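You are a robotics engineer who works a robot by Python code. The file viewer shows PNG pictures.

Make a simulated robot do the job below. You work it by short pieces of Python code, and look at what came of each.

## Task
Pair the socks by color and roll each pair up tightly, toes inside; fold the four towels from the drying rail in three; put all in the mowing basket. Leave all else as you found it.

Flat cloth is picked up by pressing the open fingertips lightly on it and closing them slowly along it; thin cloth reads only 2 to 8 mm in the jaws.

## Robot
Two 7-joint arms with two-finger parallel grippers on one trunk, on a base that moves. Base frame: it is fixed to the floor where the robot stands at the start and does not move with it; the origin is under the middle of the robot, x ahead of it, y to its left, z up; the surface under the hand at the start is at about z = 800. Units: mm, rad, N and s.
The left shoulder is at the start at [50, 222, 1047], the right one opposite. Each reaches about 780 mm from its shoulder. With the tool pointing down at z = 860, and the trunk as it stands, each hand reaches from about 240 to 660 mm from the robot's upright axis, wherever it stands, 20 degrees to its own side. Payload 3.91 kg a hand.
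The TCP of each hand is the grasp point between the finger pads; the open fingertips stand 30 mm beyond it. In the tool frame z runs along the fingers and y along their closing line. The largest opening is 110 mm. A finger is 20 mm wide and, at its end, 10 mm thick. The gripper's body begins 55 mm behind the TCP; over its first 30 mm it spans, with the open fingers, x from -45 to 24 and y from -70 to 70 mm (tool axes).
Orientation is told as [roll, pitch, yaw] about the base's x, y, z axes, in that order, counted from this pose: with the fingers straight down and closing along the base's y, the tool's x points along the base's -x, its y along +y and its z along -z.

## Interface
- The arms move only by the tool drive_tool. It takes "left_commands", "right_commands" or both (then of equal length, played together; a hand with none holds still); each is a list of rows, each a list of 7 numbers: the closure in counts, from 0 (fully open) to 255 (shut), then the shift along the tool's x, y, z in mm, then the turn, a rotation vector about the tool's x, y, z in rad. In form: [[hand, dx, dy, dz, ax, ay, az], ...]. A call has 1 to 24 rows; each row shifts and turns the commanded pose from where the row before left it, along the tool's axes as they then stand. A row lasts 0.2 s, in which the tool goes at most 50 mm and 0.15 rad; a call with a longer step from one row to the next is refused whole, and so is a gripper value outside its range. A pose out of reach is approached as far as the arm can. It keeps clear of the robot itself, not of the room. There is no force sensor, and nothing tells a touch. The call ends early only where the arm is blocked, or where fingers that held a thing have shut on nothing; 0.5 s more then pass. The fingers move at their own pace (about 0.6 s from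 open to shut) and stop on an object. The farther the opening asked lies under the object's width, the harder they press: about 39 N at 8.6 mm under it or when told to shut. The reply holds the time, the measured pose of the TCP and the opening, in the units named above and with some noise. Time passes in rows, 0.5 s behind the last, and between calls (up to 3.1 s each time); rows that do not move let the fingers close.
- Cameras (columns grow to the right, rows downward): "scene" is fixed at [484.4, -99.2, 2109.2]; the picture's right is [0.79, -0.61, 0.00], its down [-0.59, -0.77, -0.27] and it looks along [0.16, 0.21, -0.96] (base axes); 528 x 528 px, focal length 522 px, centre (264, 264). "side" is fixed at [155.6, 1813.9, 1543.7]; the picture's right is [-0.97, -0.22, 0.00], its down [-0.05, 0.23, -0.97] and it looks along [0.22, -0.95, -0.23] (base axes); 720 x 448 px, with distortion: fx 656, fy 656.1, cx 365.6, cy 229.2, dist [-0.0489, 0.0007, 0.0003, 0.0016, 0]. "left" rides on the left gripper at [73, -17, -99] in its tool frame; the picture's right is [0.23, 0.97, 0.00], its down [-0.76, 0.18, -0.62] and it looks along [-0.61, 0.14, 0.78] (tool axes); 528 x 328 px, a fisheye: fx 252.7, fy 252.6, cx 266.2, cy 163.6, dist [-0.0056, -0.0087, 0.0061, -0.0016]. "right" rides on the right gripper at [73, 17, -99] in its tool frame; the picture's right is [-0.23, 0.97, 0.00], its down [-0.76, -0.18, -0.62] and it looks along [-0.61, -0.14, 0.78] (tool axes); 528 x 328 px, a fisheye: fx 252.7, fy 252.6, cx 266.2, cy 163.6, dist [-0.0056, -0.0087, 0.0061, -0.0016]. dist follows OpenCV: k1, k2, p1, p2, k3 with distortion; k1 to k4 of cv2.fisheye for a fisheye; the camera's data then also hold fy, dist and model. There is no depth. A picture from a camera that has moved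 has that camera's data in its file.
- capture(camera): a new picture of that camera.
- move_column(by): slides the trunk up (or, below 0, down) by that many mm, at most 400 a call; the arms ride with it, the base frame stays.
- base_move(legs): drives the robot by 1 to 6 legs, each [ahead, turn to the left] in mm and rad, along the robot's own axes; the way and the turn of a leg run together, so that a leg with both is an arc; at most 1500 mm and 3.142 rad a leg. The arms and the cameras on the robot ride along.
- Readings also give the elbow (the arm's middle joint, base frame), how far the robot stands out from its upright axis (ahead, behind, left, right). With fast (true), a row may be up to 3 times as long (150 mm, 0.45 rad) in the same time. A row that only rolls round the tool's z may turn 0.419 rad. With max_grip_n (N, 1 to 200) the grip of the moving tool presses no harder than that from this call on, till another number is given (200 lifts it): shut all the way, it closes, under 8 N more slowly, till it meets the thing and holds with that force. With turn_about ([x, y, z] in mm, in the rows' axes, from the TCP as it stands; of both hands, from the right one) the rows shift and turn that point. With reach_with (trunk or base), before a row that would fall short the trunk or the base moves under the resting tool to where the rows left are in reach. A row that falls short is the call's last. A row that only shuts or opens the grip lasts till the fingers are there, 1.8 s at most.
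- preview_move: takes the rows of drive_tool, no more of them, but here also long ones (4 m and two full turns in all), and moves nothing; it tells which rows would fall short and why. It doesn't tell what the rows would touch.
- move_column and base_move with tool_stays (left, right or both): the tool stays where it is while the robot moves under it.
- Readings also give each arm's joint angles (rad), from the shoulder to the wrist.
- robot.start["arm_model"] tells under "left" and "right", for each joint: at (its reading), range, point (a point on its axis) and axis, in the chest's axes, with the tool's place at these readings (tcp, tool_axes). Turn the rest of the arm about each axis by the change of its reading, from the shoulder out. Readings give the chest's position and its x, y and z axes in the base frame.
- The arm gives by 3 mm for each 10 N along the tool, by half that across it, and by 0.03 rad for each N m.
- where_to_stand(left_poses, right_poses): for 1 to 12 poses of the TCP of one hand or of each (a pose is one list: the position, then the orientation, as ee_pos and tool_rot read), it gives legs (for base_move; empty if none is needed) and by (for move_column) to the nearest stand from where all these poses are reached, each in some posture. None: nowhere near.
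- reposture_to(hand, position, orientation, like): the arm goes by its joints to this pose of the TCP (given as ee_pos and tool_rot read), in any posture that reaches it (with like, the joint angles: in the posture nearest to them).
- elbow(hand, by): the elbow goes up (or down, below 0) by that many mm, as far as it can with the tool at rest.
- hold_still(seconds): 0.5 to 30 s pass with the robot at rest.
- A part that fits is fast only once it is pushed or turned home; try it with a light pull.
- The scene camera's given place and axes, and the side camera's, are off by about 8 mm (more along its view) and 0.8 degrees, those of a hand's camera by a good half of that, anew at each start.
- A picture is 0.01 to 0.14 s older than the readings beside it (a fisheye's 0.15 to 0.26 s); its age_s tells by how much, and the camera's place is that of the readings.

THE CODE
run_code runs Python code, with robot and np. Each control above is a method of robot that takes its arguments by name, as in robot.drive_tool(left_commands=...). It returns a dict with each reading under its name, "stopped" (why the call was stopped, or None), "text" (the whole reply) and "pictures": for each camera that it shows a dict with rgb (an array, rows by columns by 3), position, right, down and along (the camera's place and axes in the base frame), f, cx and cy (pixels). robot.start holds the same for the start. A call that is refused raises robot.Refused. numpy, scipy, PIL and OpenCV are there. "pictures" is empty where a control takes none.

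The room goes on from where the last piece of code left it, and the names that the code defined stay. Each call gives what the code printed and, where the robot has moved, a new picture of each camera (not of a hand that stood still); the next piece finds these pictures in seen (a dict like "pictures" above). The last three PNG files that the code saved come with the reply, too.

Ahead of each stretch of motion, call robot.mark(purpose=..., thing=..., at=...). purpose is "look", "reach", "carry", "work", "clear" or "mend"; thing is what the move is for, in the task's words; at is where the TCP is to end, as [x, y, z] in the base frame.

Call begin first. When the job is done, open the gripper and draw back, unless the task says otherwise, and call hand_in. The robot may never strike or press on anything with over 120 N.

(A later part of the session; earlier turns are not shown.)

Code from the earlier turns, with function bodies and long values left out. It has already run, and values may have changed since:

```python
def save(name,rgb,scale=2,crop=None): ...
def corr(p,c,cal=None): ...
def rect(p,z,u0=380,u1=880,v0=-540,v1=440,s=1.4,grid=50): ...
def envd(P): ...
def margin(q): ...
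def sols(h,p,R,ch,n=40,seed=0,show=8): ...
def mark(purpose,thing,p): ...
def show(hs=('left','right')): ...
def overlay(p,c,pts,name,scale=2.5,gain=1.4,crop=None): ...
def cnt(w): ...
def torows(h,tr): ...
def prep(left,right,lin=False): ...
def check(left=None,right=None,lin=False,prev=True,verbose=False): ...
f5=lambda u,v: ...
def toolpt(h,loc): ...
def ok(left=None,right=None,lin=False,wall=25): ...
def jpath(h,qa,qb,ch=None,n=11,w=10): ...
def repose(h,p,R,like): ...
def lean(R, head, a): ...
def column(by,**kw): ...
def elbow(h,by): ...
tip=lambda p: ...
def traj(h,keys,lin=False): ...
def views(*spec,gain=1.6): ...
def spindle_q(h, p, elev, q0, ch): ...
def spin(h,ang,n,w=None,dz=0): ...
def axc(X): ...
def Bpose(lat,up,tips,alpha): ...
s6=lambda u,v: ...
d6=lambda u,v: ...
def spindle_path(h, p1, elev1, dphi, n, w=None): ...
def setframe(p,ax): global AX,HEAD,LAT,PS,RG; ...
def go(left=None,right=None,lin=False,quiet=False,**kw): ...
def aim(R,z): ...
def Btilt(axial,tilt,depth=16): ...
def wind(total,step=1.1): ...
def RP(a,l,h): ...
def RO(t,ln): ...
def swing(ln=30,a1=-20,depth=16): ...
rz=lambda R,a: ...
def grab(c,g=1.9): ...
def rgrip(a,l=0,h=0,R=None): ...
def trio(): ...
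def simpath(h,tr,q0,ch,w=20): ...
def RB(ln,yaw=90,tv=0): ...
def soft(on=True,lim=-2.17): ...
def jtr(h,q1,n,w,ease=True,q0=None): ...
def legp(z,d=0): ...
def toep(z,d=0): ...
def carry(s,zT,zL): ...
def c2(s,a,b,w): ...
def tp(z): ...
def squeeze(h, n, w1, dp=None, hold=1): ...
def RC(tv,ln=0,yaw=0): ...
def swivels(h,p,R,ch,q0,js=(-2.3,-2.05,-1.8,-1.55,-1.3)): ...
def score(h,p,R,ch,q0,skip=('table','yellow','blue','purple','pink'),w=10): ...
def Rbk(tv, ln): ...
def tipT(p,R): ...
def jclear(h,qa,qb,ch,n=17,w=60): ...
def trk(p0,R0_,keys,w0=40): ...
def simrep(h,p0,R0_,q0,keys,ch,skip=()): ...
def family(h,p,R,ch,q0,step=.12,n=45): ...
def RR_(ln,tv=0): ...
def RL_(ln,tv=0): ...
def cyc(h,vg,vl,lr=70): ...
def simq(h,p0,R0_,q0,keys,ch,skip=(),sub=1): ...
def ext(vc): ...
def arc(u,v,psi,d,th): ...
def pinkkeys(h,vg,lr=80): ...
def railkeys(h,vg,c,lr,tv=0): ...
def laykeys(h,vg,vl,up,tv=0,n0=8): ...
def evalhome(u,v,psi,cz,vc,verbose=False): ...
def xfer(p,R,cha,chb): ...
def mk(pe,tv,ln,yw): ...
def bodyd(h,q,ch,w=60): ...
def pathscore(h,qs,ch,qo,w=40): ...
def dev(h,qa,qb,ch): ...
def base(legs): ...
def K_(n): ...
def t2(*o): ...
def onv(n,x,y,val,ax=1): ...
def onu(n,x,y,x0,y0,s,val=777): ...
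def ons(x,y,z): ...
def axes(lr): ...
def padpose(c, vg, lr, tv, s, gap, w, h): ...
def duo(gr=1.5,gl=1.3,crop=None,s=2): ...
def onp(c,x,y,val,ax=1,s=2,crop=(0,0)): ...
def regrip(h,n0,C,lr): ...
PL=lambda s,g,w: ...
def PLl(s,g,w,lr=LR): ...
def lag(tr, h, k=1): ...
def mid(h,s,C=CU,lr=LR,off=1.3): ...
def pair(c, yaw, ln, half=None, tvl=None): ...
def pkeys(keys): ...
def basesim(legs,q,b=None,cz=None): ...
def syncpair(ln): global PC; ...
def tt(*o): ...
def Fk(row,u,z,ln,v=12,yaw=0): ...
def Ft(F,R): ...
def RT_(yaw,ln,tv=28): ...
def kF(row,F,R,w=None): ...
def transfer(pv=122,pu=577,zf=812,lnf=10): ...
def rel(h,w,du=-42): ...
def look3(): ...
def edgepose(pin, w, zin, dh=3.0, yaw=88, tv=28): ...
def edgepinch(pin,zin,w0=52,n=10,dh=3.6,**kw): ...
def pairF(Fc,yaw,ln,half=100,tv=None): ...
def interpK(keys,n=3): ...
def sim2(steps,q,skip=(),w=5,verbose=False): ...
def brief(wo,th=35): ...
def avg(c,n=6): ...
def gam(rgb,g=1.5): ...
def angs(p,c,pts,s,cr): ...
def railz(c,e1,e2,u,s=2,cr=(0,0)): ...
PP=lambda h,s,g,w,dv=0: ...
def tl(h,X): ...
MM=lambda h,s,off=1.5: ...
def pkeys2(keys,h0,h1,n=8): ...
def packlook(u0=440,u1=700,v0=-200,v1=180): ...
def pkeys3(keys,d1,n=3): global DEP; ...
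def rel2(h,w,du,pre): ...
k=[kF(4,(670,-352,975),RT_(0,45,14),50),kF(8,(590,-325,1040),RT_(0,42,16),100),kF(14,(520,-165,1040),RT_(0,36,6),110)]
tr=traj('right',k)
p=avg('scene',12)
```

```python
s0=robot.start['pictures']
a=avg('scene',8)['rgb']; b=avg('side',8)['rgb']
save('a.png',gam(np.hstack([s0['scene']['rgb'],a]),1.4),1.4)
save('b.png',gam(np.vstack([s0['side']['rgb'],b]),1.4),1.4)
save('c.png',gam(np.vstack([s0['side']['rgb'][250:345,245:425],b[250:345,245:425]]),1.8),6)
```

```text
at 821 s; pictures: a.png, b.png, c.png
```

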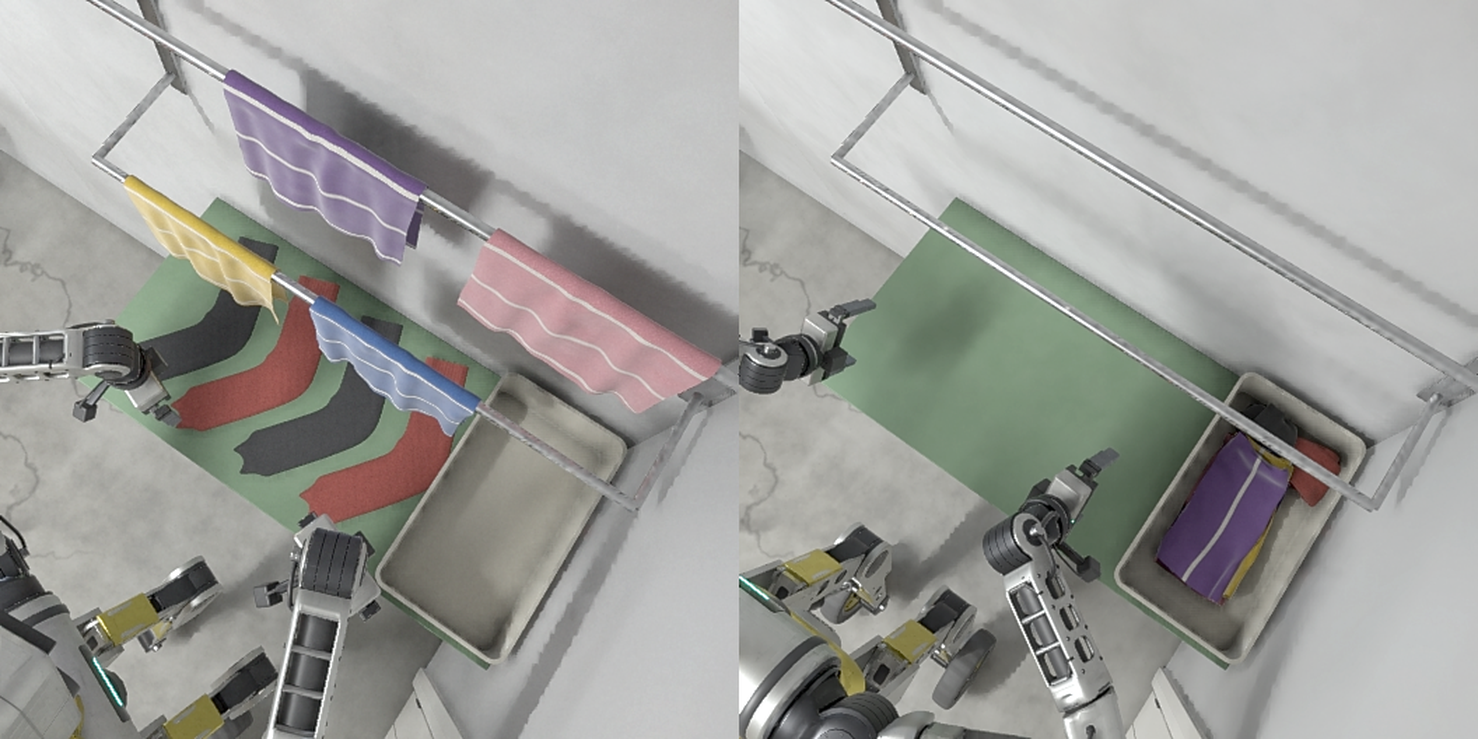

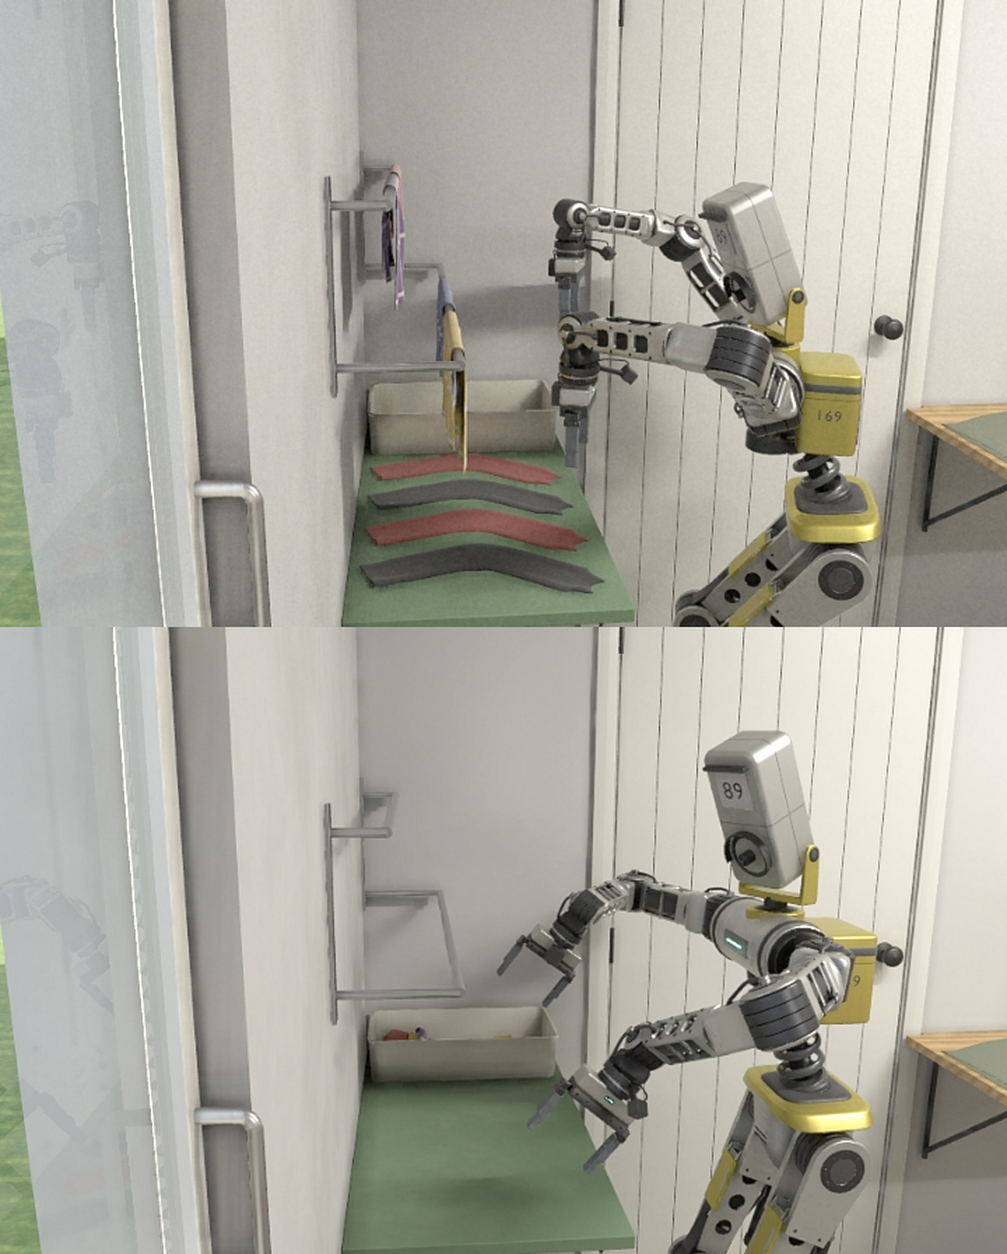

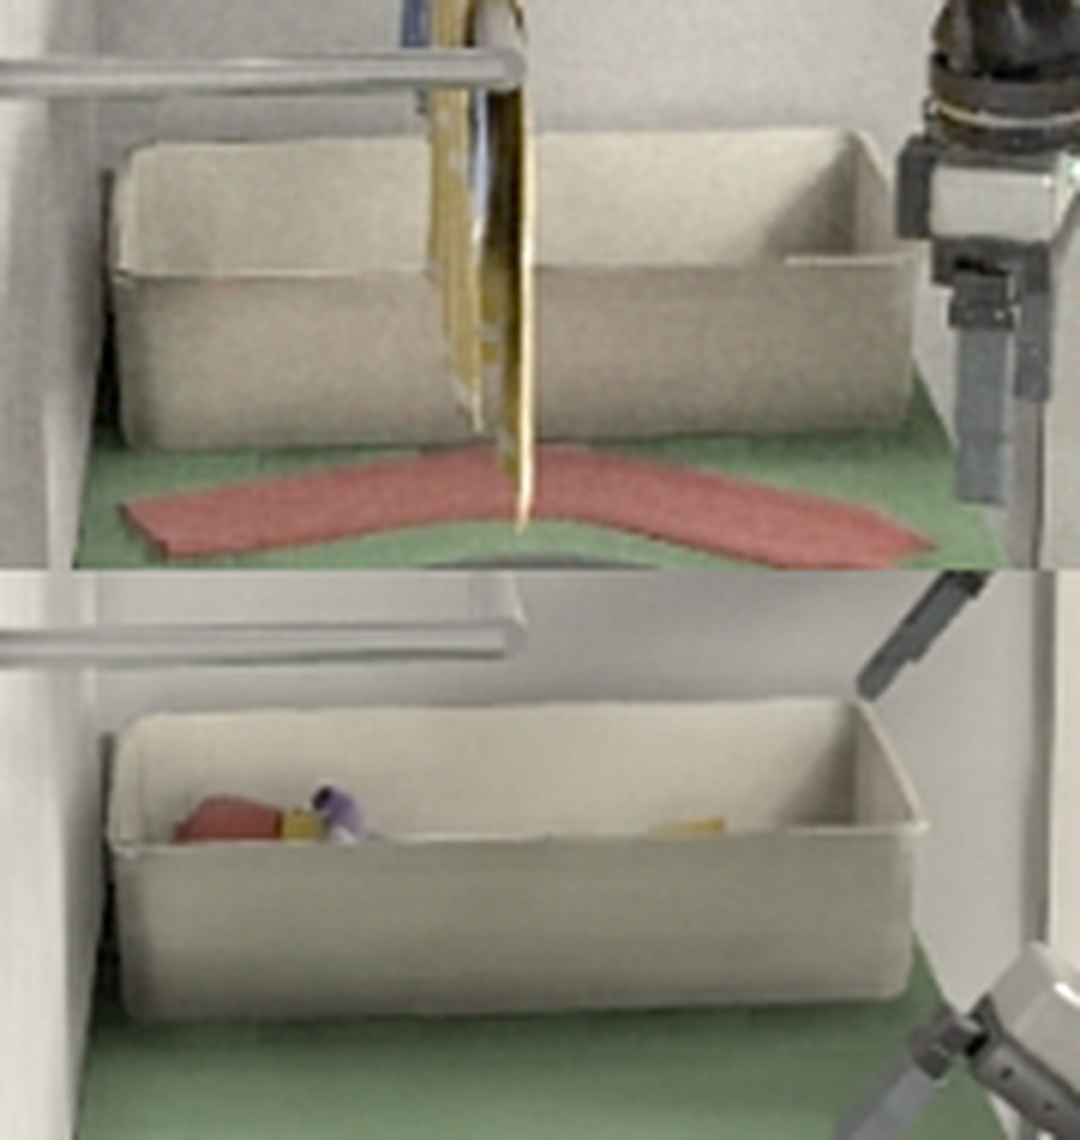

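Request:
hand_in()

```text
Handed in.
```

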